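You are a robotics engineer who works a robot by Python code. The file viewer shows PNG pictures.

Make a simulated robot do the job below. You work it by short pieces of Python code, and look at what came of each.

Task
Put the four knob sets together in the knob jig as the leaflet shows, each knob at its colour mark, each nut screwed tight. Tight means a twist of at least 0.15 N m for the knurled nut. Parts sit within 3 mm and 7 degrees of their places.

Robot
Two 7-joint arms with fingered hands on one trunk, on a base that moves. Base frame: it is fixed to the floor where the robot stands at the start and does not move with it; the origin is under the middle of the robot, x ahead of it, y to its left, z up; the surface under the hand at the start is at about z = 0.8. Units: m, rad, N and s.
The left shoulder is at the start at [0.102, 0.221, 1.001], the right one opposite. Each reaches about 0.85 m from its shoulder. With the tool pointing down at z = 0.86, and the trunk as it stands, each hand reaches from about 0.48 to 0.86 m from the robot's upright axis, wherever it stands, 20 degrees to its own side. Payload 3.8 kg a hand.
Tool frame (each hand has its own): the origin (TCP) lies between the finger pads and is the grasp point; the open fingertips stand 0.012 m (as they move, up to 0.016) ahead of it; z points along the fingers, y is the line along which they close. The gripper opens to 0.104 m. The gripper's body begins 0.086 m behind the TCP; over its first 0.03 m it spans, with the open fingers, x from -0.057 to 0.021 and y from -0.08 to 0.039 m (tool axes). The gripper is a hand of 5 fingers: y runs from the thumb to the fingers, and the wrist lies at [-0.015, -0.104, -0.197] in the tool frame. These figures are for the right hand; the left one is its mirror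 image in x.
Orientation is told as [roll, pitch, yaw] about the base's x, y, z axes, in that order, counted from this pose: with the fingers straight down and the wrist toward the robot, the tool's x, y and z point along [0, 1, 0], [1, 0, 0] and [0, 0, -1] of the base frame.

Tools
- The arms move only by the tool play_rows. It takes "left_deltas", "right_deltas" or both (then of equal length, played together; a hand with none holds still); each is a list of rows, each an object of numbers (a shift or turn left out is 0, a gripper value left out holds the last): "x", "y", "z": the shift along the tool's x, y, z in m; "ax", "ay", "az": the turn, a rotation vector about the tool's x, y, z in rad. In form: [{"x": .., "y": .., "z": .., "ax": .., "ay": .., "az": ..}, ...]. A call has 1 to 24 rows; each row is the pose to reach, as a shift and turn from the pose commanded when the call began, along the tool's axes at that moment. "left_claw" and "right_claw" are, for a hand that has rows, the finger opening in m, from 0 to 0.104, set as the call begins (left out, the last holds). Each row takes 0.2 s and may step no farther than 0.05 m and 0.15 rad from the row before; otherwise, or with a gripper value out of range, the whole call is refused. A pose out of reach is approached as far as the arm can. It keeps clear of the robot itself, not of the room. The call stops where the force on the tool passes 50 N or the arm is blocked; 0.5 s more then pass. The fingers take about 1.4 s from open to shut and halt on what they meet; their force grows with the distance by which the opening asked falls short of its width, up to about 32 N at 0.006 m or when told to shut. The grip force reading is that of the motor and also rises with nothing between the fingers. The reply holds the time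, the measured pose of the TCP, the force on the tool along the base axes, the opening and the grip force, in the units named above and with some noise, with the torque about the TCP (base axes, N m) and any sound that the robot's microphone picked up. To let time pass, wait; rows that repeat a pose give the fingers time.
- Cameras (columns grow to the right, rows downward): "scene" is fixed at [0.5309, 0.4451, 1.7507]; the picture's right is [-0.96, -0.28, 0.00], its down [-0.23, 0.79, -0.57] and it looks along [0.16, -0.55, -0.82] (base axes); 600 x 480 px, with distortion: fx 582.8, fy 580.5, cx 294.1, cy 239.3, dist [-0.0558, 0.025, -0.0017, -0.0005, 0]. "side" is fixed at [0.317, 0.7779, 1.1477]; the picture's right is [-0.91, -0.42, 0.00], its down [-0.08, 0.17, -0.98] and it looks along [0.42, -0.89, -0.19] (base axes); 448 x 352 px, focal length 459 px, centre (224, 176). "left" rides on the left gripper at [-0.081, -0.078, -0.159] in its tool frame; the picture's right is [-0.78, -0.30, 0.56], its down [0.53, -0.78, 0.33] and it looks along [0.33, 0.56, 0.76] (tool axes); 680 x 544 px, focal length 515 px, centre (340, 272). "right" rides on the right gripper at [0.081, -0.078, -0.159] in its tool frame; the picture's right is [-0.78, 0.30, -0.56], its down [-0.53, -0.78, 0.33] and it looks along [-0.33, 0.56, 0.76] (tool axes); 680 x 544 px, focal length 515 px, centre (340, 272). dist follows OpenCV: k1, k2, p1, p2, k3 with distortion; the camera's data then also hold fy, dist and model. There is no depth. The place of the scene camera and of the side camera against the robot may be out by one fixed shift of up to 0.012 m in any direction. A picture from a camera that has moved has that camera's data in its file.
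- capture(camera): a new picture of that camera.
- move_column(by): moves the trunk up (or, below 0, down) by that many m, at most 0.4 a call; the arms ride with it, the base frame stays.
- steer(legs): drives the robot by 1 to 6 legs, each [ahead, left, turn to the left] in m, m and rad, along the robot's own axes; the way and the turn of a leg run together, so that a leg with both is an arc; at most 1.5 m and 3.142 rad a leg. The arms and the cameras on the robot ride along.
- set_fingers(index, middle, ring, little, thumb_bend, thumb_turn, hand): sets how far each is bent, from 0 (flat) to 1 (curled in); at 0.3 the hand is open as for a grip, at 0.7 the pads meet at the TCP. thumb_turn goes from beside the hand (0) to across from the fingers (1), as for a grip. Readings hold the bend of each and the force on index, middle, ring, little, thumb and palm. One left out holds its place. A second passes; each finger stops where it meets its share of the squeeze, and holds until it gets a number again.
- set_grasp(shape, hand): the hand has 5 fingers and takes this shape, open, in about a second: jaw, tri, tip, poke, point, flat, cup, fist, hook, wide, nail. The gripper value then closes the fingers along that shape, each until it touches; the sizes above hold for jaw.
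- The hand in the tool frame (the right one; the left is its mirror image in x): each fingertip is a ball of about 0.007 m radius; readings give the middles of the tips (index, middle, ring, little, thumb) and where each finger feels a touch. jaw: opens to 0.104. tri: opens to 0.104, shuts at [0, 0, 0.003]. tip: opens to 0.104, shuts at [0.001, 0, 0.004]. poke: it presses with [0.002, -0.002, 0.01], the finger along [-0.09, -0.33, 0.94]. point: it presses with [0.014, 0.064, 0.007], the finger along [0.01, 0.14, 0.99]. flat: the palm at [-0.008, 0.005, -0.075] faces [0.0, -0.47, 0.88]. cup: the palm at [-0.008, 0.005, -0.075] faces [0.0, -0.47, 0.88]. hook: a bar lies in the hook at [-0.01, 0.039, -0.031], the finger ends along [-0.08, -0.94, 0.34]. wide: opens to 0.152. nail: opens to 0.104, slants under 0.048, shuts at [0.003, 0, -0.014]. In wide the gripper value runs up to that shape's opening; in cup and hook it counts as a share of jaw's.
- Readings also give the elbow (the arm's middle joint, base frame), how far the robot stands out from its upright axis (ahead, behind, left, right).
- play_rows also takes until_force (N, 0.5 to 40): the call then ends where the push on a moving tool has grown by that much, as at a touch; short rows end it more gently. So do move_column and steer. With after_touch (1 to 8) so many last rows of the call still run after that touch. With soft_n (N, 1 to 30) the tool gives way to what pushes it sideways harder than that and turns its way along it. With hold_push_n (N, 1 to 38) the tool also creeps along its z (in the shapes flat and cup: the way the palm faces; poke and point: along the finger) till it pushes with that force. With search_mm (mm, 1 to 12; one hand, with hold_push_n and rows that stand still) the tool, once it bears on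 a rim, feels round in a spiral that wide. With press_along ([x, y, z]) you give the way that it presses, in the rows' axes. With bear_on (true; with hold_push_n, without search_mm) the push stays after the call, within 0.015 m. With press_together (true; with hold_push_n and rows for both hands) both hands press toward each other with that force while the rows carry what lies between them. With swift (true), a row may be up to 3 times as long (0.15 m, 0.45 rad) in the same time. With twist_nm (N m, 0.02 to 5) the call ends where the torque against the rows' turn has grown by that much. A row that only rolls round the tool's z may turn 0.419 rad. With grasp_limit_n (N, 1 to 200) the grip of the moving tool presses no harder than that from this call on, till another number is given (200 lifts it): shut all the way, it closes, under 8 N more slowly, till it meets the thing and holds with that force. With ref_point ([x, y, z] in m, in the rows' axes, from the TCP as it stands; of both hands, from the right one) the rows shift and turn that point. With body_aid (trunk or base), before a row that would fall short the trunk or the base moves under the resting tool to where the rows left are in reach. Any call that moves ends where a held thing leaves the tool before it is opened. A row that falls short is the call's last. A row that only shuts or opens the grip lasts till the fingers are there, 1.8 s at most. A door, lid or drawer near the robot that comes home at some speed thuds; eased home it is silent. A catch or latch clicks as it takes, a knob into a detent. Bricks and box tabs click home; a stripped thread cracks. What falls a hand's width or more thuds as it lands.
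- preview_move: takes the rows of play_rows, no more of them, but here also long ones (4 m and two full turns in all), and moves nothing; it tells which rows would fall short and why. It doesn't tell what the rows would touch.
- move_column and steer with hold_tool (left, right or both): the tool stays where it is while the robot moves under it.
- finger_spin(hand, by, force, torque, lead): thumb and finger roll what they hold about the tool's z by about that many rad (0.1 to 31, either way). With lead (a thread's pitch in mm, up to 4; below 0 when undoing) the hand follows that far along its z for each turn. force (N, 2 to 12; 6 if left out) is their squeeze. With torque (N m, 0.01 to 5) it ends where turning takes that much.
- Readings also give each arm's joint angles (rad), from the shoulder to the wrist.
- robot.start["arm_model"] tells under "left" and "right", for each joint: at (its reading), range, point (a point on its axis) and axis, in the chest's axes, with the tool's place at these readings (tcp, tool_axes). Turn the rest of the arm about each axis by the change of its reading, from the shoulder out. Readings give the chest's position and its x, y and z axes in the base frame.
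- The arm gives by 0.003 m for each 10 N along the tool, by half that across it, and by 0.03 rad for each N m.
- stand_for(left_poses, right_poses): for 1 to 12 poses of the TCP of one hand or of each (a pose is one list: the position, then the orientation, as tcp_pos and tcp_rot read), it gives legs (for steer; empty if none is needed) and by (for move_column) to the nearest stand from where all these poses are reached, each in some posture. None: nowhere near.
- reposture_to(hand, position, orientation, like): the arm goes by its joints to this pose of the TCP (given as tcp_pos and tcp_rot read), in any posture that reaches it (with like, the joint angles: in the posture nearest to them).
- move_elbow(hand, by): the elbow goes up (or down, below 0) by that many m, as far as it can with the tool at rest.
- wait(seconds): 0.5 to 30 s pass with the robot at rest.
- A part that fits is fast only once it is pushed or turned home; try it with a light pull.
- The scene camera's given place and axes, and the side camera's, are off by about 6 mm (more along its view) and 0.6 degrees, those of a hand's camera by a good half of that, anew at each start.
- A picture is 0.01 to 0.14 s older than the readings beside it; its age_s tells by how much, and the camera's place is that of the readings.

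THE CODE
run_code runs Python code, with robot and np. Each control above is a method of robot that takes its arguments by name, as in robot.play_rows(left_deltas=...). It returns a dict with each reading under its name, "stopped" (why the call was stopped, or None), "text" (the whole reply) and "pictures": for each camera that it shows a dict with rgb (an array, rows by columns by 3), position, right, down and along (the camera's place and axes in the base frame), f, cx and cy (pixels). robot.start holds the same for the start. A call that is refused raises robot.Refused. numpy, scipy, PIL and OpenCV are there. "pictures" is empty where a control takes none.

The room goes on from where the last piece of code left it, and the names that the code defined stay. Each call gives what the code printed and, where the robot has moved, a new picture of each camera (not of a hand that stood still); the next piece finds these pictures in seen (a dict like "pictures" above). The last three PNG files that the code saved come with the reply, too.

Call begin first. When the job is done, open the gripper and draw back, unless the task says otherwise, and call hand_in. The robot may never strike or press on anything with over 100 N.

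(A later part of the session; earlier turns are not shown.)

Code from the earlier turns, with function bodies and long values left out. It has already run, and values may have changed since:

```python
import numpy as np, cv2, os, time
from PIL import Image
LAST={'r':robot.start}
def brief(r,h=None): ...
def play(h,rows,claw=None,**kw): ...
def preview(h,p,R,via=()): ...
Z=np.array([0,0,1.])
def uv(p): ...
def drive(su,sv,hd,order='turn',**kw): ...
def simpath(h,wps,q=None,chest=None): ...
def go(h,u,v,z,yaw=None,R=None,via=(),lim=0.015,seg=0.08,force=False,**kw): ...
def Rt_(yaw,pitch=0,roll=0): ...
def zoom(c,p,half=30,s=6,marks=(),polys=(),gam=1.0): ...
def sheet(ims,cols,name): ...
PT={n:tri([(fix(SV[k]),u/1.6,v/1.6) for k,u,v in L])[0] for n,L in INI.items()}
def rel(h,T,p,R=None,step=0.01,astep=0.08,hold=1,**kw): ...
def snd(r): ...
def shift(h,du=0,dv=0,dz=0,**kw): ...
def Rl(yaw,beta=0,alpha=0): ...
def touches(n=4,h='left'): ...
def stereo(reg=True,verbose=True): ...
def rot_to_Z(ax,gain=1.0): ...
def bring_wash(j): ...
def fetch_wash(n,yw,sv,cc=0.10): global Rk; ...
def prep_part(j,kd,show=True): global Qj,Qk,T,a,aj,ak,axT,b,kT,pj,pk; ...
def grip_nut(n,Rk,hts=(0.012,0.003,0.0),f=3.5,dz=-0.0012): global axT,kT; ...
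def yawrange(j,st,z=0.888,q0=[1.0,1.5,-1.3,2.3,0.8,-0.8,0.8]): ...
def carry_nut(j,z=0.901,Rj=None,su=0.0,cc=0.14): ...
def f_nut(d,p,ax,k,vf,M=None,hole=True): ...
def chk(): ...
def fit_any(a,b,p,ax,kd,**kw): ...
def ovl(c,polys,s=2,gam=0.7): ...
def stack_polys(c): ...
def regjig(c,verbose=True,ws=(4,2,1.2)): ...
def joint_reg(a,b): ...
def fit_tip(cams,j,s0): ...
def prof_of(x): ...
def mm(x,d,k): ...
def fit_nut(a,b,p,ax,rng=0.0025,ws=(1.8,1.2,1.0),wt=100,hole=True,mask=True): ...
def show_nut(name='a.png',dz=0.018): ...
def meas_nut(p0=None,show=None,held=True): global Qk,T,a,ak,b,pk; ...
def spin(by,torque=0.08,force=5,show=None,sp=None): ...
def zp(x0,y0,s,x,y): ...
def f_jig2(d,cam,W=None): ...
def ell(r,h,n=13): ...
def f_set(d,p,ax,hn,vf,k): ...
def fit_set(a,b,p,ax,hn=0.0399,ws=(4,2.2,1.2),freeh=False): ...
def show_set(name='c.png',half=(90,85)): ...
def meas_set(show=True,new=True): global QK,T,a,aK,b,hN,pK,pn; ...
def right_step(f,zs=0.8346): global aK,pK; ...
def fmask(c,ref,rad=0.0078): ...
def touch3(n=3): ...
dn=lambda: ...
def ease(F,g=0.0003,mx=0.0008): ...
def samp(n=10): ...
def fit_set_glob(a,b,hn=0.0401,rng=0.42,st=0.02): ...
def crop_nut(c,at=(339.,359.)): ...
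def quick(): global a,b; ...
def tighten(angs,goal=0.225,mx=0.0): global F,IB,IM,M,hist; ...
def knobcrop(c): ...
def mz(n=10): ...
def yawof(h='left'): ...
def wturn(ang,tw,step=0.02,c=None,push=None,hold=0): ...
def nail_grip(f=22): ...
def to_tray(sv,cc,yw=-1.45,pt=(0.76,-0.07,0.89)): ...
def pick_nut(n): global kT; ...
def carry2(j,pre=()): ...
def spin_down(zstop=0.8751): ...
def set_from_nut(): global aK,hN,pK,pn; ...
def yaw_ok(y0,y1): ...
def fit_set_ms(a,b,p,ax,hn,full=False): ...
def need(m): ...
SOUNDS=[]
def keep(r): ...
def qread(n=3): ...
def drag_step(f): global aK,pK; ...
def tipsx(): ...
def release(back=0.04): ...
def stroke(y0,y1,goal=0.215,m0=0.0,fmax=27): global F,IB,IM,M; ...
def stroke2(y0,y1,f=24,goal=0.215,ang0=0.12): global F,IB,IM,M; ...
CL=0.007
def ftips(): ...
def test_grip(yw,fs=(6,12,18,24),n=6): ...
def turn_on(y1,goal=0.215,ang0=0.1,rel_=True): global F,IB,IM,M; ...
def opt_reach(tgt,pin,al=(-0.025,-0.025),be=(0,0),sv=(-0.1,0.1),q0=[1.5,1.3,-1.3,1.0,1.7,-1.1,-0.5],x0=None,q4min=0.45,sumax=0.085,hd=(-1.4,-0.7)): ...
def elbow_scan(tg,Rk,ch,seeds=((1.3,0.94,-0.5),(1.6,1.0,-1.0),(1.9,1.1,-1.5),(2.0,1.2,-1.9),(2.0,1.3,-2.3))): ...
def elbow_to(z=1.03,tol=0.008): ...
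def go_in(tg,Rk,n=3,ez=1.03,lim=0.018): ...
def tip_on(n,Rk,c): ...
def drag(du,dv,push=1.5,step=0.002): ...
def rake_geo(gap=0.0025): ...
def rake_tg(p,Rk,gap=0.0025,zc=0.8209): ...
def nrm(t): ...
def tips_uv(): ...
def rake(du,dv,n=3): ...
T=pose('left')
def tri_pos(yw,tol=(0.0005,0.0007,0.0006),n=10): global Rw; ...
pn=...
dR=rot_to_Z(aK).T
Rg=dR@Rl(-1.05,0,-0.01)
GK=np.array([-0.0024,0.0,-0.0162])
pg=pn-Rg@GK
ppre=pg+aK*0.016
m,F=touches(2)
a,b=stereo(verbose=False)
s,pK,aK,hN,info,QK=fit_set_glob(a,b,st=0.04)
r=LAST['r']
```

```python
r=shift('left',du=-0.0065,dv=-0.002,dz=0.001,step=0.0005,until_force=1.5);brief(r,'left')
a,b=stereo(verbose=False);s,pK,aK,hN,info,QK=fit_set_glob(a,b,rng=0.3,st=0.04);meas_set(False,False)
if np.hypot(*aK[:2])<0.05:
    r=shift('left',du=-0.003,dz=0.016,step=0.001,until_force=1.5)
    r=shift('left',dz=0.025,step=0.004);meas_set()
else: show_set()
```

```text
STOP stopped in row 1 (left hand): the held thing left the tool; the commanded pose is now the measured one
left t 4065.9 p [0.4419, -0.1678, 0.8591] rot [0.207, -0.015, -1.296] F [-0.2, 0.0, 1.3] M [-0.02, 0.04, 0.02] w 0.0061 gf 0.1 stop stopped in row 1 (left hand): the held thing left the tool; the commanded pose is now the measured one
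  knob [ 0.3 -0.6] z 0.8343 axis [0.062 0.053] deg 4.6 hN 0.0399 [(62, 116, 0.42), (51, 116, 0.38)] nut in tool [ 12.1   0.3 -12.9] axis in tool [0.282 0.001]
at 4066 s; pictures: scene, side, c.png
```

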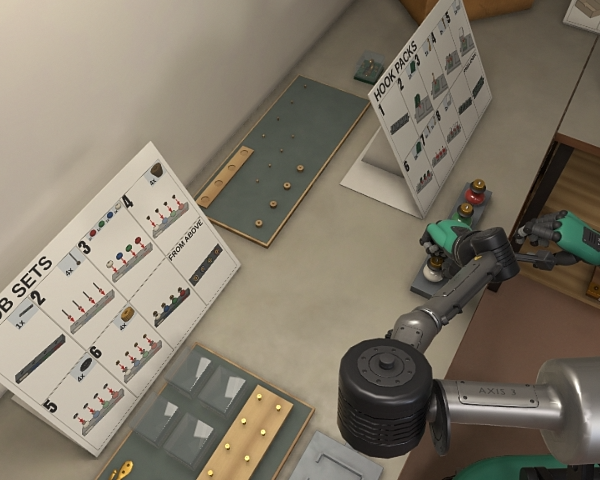

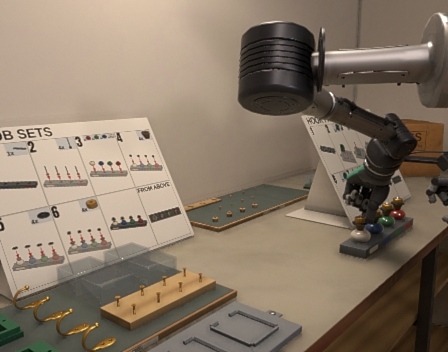

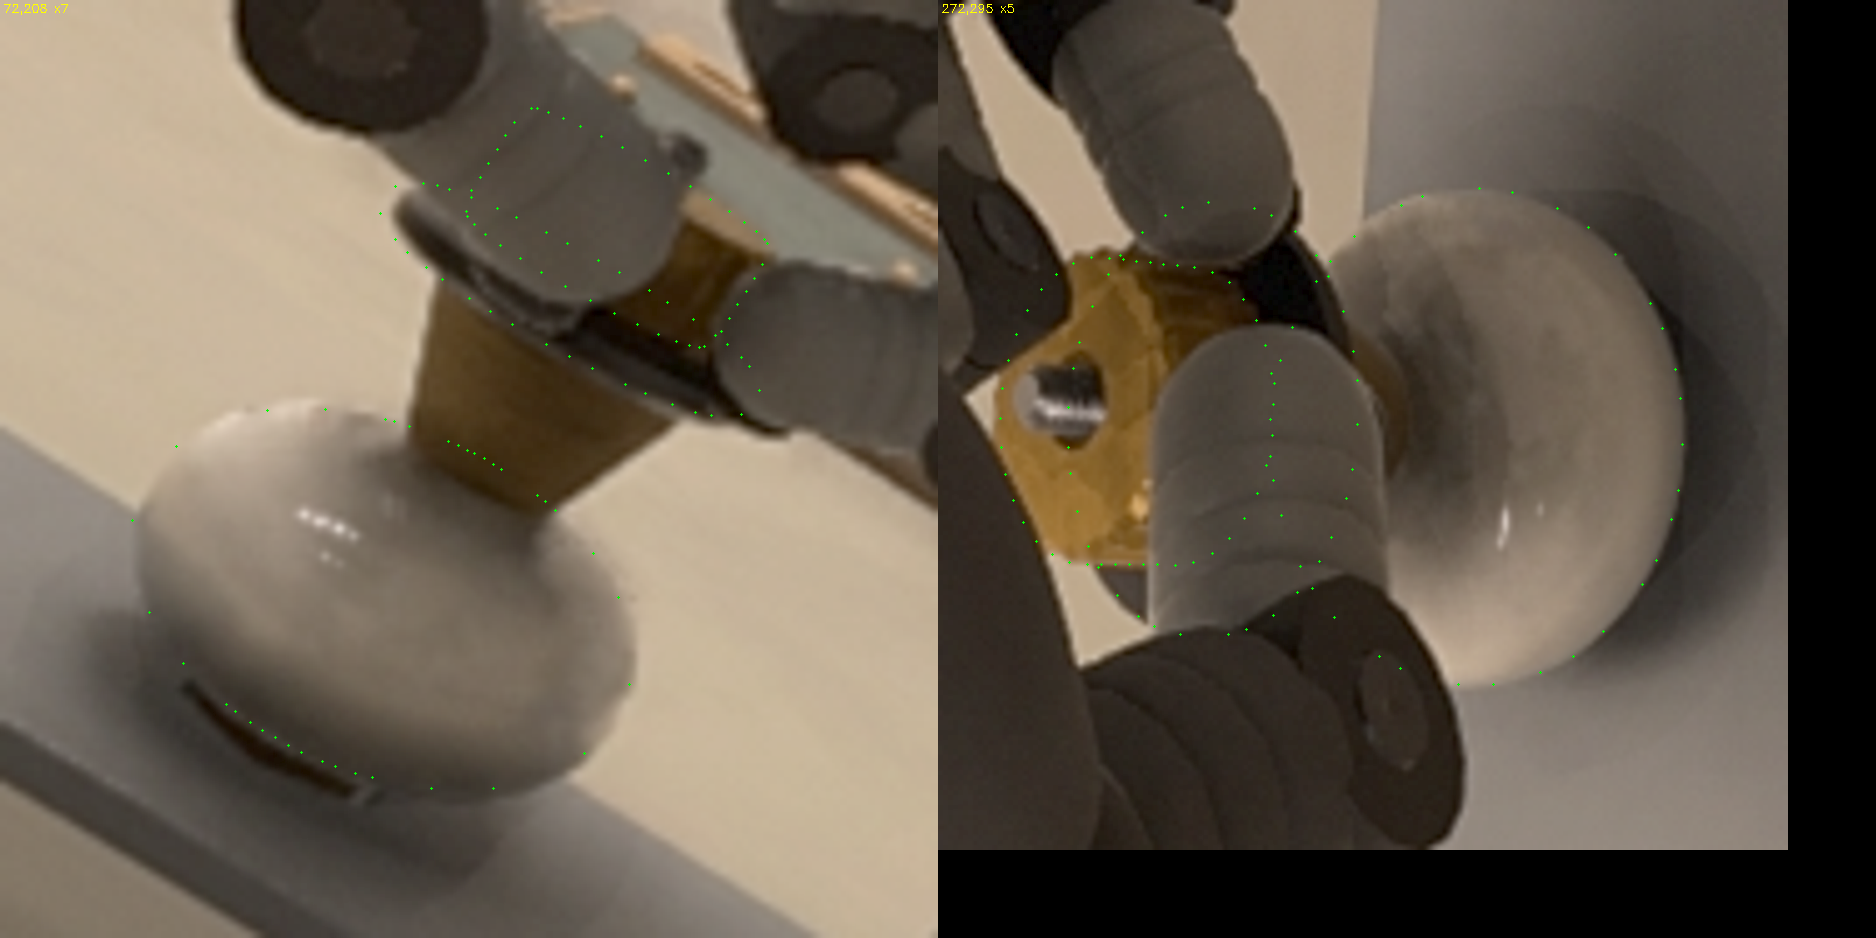

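```python
r=shift('left',du=-0.0065,dv=-0.002,dz=0.001,step=0.0005,until_force=1.5);brief(r,'left')
a,b=stereo(verbose=False);s,pK,aK,hN,info,QK=fit_set_glob(a,b,rng=0.3,st=0.04);meas_set(False,False)
if np.hypot(*aK[:2])<0.05:
    r=shift('left',du=-0.003,dz=0.016,step=0.001,until_force=1.5)
    r=shift('left',dz=0.025,step=0.004);meas_set()
else: show_set()
```

```text
left t 4069.6 p [0.435, -0.1673, 0.8595] rot [0.207, -0.015, -1.296] F [0.6, 0.6, -0.3] M [0.01, -0.01, -0.01] w 0.0061 gf 0.1 stop None
  knob [-0.8 -0.6] z 0.834 axis [0.022 0.004] deg 1.3 hN 0.04 [(53, 116, 0.26), (51, 116, 0.15)] nut in tool [ 15.2   2.2 -10.8] axis in tool [0.225 0.023]
  knob [-1. -1.] z 0.8343 axis [0.011 0.017] deg 1.1 hN 0.0397 [(85, 116, 0.28), (101, 116, 0.34)] nut in tool [ 8.4  2.8 30. ] axis in tool [0.223 0.007]
at 4076 s; pictures: scene, left, side, c.png
```

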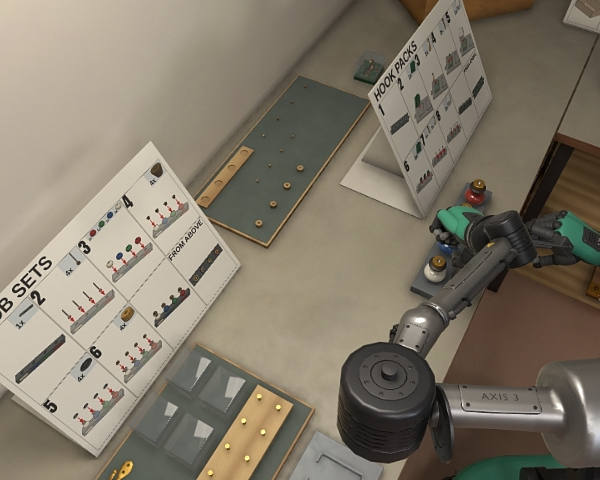

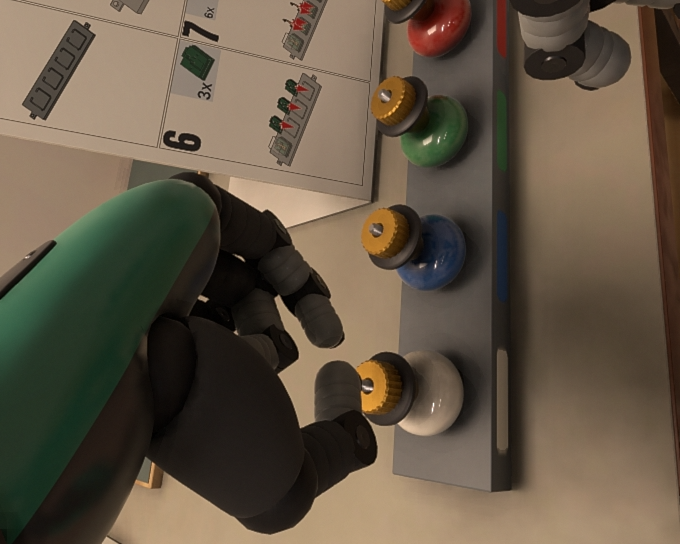

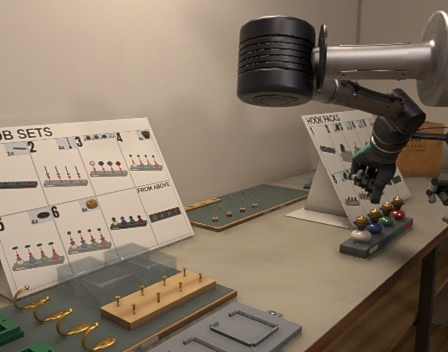

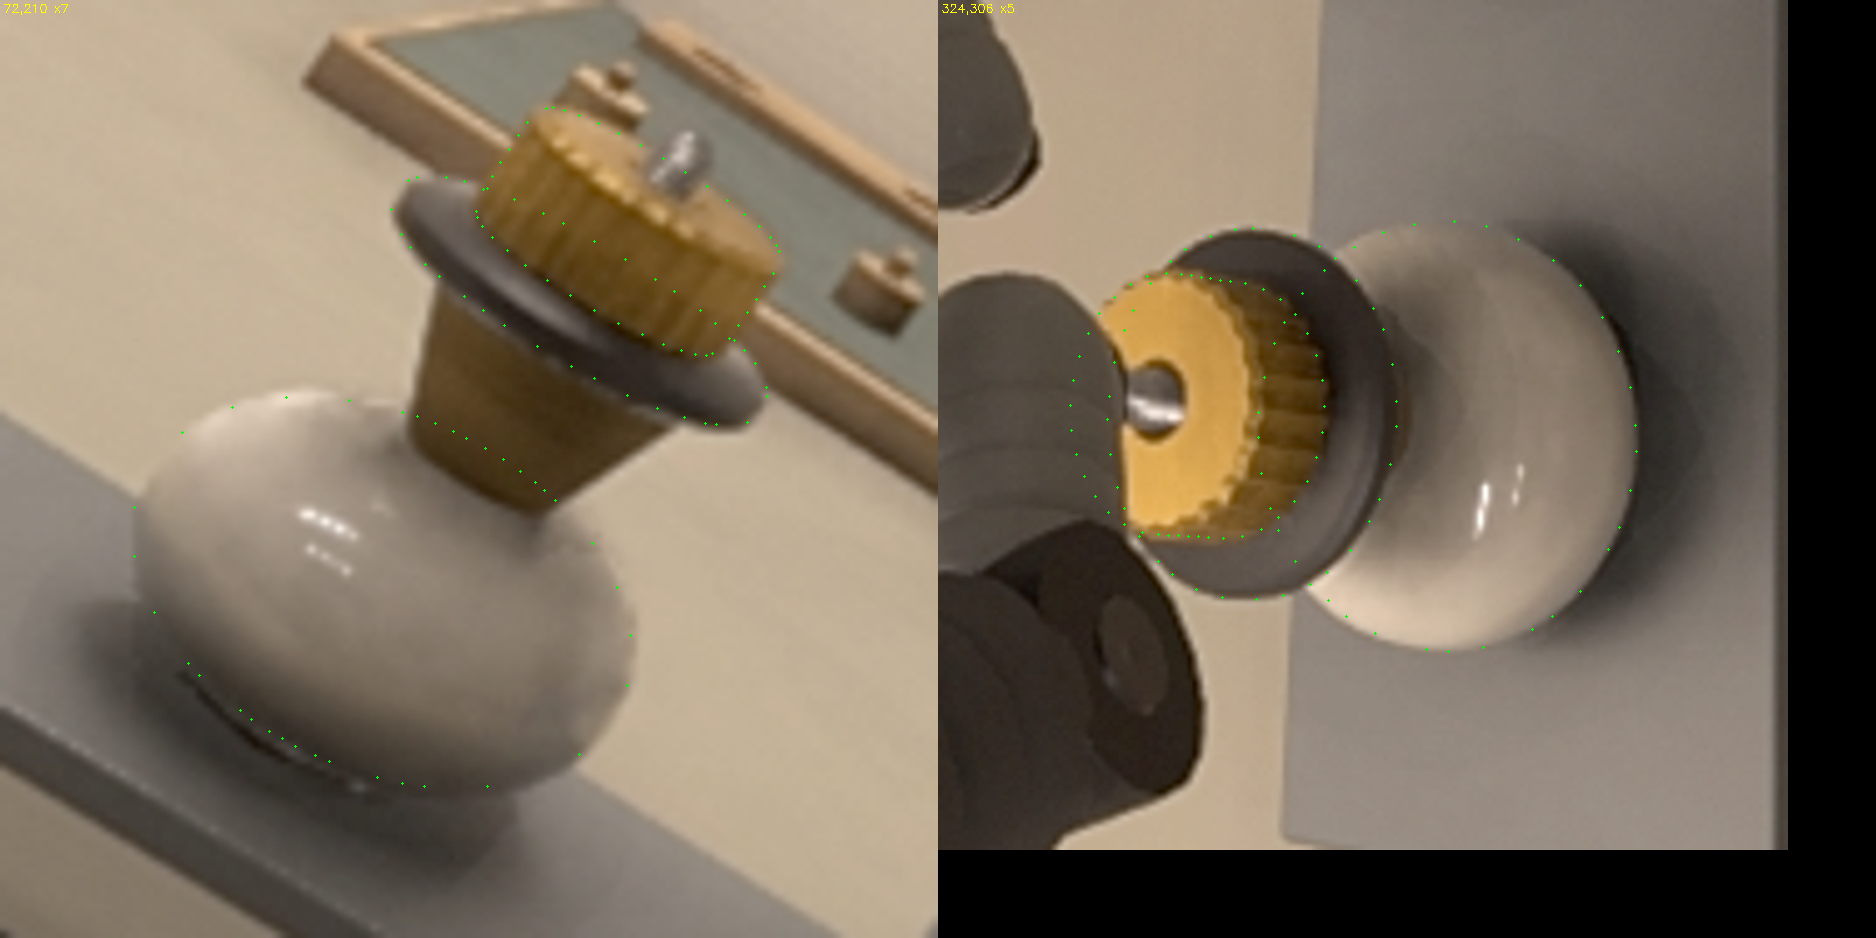

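```python
u_,v_=uv(PT['j1'])[:2]
go('left',u_,v_,0.91,R=Rl(-1.3),claw=0.031)
keep(robot.wait(seconds=3))
ims=[]
for j in ('j1','j2','j3','j4'):
    JJ=j;u_,v_=uv(PT[j])[:2]
    if j=='j3': drive(-0.01,0.07,-1.03,hold_tool='both')
    go('right',0.36,v_-0.087,0.886,R=Rt_(0.15,-0.9))
    go('left',u_+0.003,v_,0.908,R=Rl(-1.3))
    pK=np.r_[PT[j][:2],0.8342];aK=Z.copy();hN=0.04;pn=pK+aK*hN
    print(j);meas_set(False)
    ims.append(zoom(b,pK+Z*0.018,half=80,s=3,gam=0.7))
sheet(ims,4,'a.png');print(SOUNDS)
```

```text
left at [ 0.4745 -0.05    0.9091] -1.298 {'hook': (0.139, 'lit'), 'knob': (0.335, 'lit'), 'wall': (0.473, 'lit'), 'table': (0.194, 'wrist')} q [1.278, 1.765, -1.379, 2.239, 1.288, -0.735, 0.34]
right at [ 0.3611 -0.1358  0.885 ] 0.15 {'hook': (0.189, 'tip'), 'knob': (0.48, 'tip'), 'wall': (0.632, 'tip'), 'table': (0.193, 'wrist')} q [0.644, 0.321, -1.117, 1.703, 1.312, -0.141, -0.703]
left at [ 0.4768 -0.0486  0.9077] -1.306 {'hook': (0.137, 'lit'), 'knob': (0.332, 'lit'), 'wall': (0.47, 'lit'), 'table': (0.194, 'wrist')} q [1.274, 1.768, -1.381, 2.225, 1.318, -0.719, 0.304]
j1
  knob [-0.6 -1. ] z 0.8343 axis [-0.001  0.017] deg 1.0 hN 0.0397 [(103, 116, 0.32), (99, 116, 0.29)] nut in tool [-3.6  0.3 33.7] axis in tool [-0.001 -0.018]
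right at [ 0.3598 -0.2068  0.8851] 0.15 {'hook': (0.188, 'tip'), 'knob': (0.518, 'tip'), 'wall': (0.633, 'tip'), 'table': (0.194, 'wrist')} q [0.632, 0.29, -0.925, 1.566, 1.808, -0.335, -1.225]
left at [ 0.4781 -0.1226  0.9101] -1.297 {'hook': (0.092, 'lit'), 'knob': (0.368, 'lit'), 'wall': (0.469, 'lit'), 'table': (0.178, 'wrist')} q [1.283, 1.503, -1.321, 2.084, 1.201, -0.84, 0.442]
j2
  knob [-0.6 -0.4] z 0.8344 axis [0.007 0.005] deg 0.5 hN 0.04 [(98, 116, 0.36), (104, 116, 0.29)] nut in tool [-3.5 -1.7 35.5] axis in tool [0.01 0.  ]
stand [-0.0131  0.0693 -1.0389] None [0.475, 0.349, 0.581, 0.388] None
right at [ 0.3594 -0.2767  0.8856] 0.154 {'hook': (0.188, 'tip'), 'knob': (0.561, 'tip'), 'wall': (0.634, 'tip'), 'table': (0.195, 'wrist')} q [0.609, 0.372, -0.911, 1.628, 1.874, -0.347, -1.26]
left at [ 0.4754 -0.1894  0.9095] -1.297 {'hook': (0.082, 'lit'), 'knob': (0.374, 'elbow'), 'wall': (0.466, 'elbow'), 'table': (0.175, 'wrist')} q [1.248, 1.47, -1.29, 2.145, 1.121, -0.881, 0.55]
j3
  knob [-0.6  0.4] z 0.8343 axis [-0.001 -0.023] deg 1.3 hN 0.0401 [(97, 116, 0.38), (107, 116, 0.41)] nut in tool [-2.3  1.6 34.7] axis in tool [-0.005  0.023]
right at [ 0.3588 -0.348   0.8887] 0.143 {'hook': (0.189, 'tip'), 'knob': (0.61, 'tip'), 'wall': (0.634, 'tip'), 'table': (0.197, 'wrist')} q [0.667, 0.319, -0.777, 1.431, 2.0, -0.525, -1.398]
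left at [ 0.4776 -0.2609  0.9063] -1.299 {'hook': (0.079, 'lit'), 'knob': (0.349, 'elbow'), 'wall': (0.453, 'elbow'), 'table': (0.172, 'wrist')} q [1.276, 1.203, -1.264, 1.929, 1.084, -0.97, 0.548]
j4
  knob [-1.3  0.2] z 0.8343 axis [0.004 0.004] deg 0.3 hN 0.0404 [(95, 116, 0.48), (106, 116, 0.37)] nut in tool [-4.4 -2.9 31.2] axis in tool [ 0.007 -0.004]
[]
at 4093 s; pictures: scene, right, left, side, a.png
```

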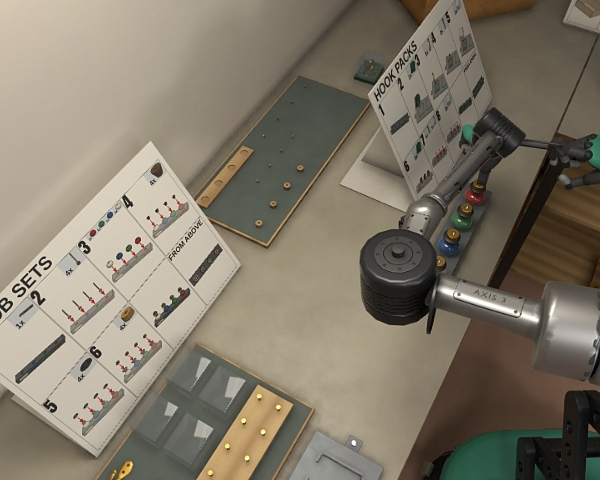

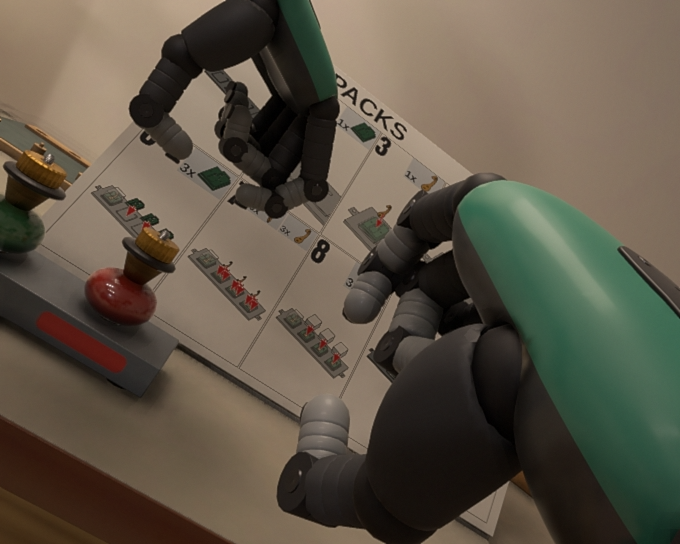

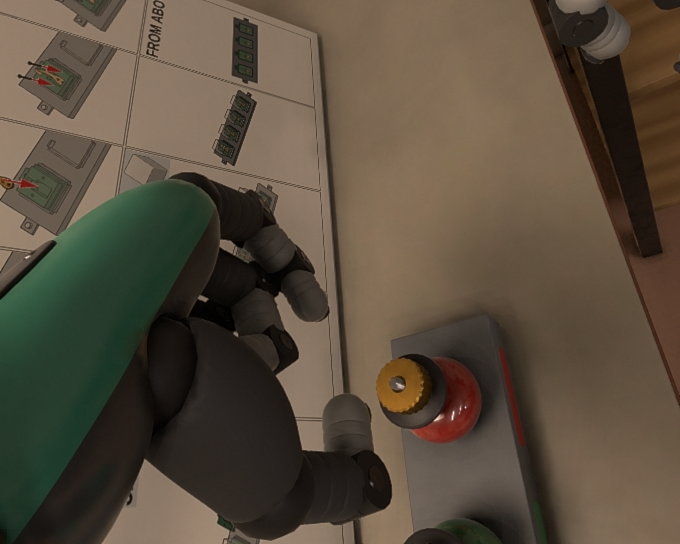

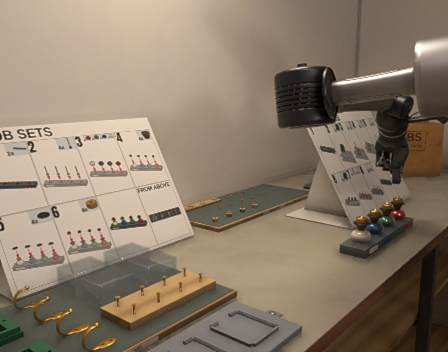

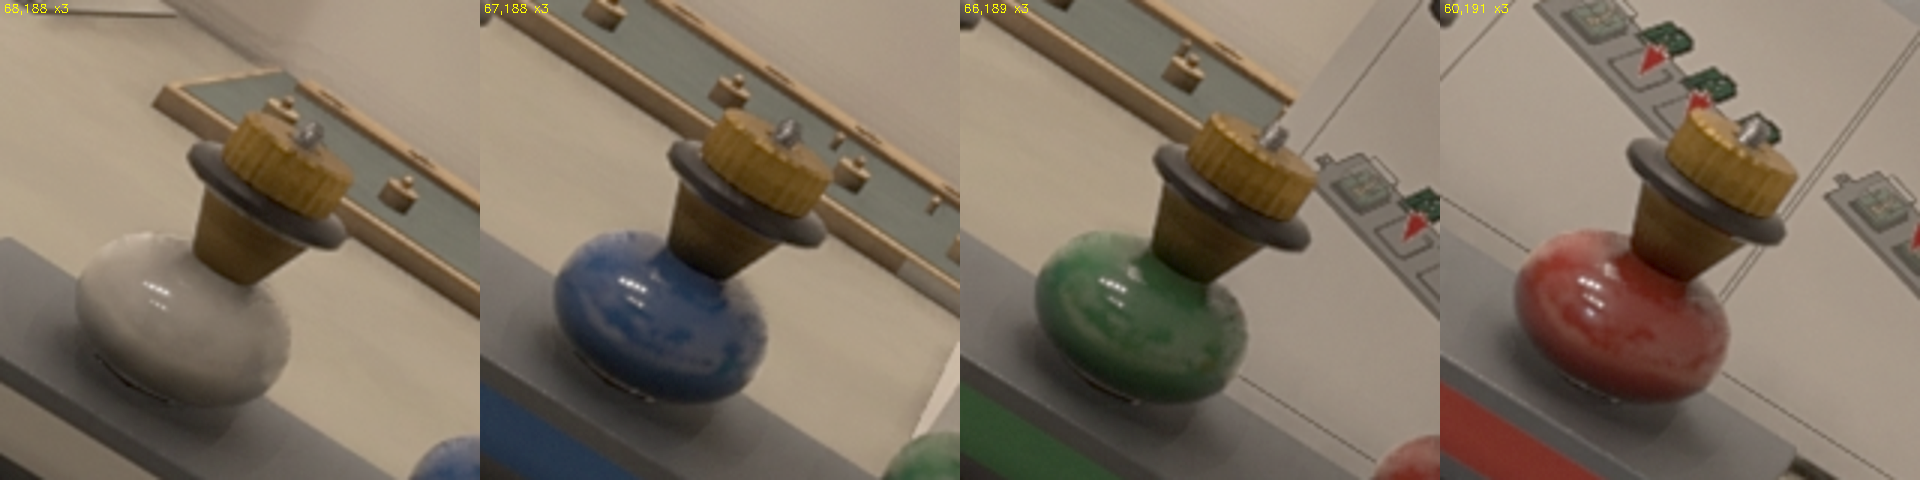

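```python
go('right',0.20,-0.40,0.97,R=Rt_(0.15,-0.85))
go('left',0.37,-0.27,1.02,R=Rl(-1.3),via=[(0.47,-0.26,0.97,Rl(-1.3))])
for h in ('left','right'):
    r=keep(robot.set_grasp(shape='jaw',hand=h));r=play(h,[{}]*6,claw=0.1,grasp_limit_n=30);print(h,r[h+'_width'],r[h+'_force'],r['stopped'])
keep(robot.wait(seconds=3))
s0=robot.start['pictures'];ims=[]
for cam in ('scene','side'):
    now=robot.capture(camera=cam)['pictures'][cam]['rgb'];A=np.asarray(s0[cam]['rgb']);B=np.asarray(now)
    D=np.clip(np.abs(A.astype(int)-B.astype(int))*4,0,255).astype(np.uint8)
    Image.fromarray(np.hstack([A,B,D])).save(f'{cam}_cmp.png')
```

```text
right at [ 0.2016 -0.3995  0.9685] 0.165 {'hook': (0.365, 'tip'), 'knob': (0.772, 'tip'), 'wall': (0.79, 'tip'), 'table': (0.372, 'wrist')} q [0.578, 0.813, -0.574, 1.822, 2.14, -0.656, -1.194]
left at [ 0.3706 -0.2703  1.0199] -1.306 {'hook': (0.229, 'lit'), 'knob': (0.358, 'elbow'), 'wall': (0.45, 'elbow'), 'table': (0.224, 'elbow')} q [1.475, 1.059, -1.171, 2.145, 1.134, -1.344, 0.796]
left 0.0961 [-0.3, 0.5, -0.2] None
right 0.0974 [0.0, -0.2, -0.4] None
at 4105 s; pictures: scene, right, left, side, scene_cmp.png, side_cmp.png
```

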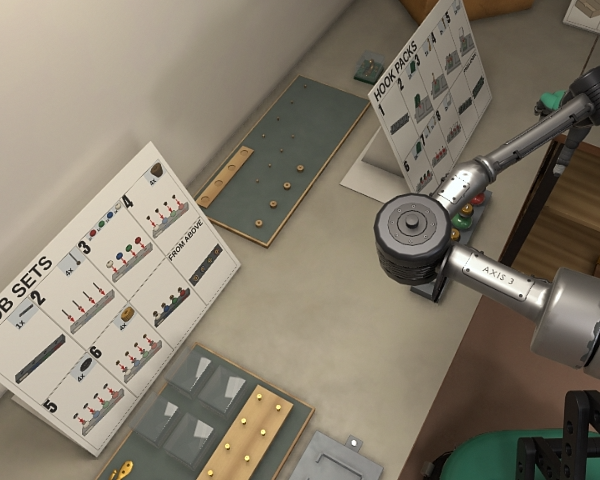

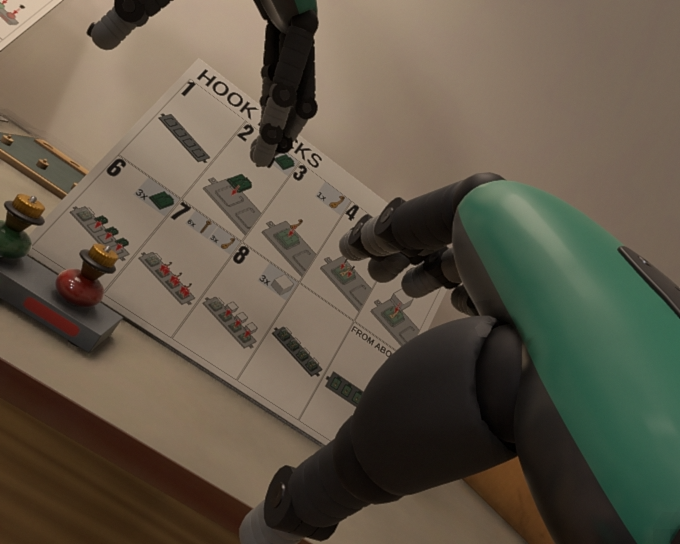

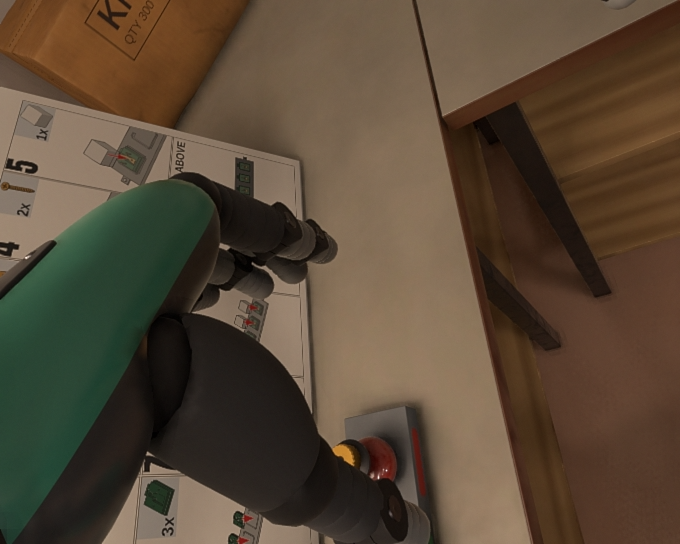

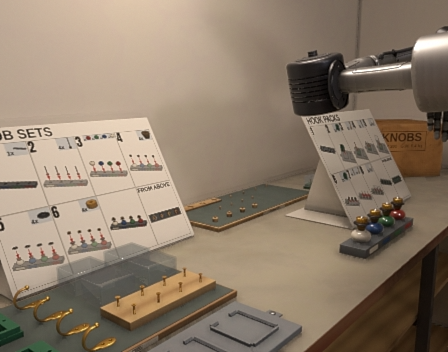

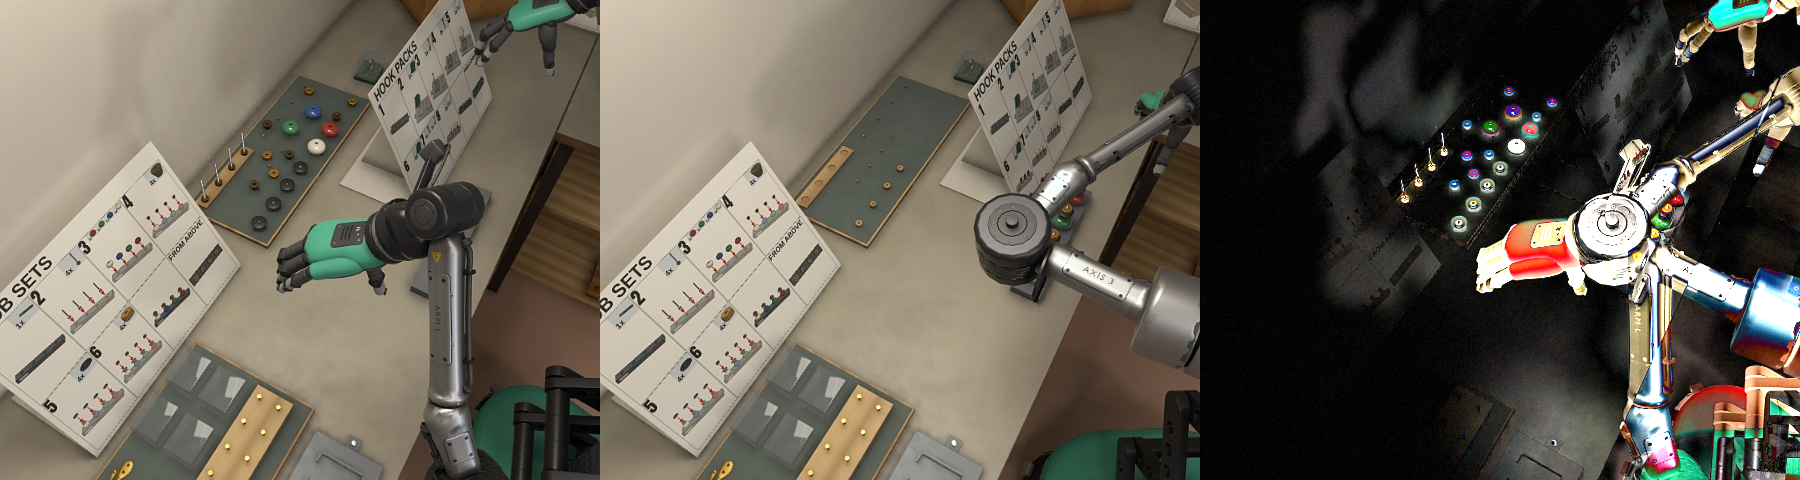

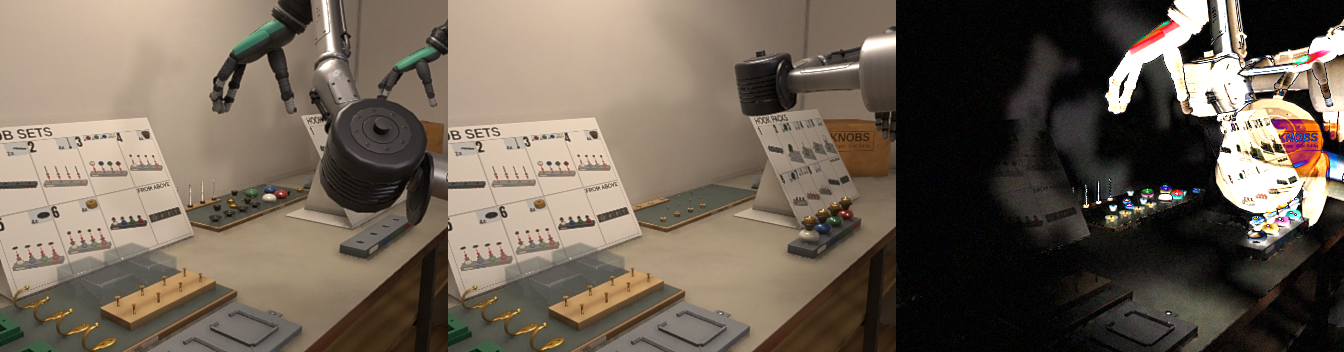

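Request:
hand_in()

```text
Handed in.
```

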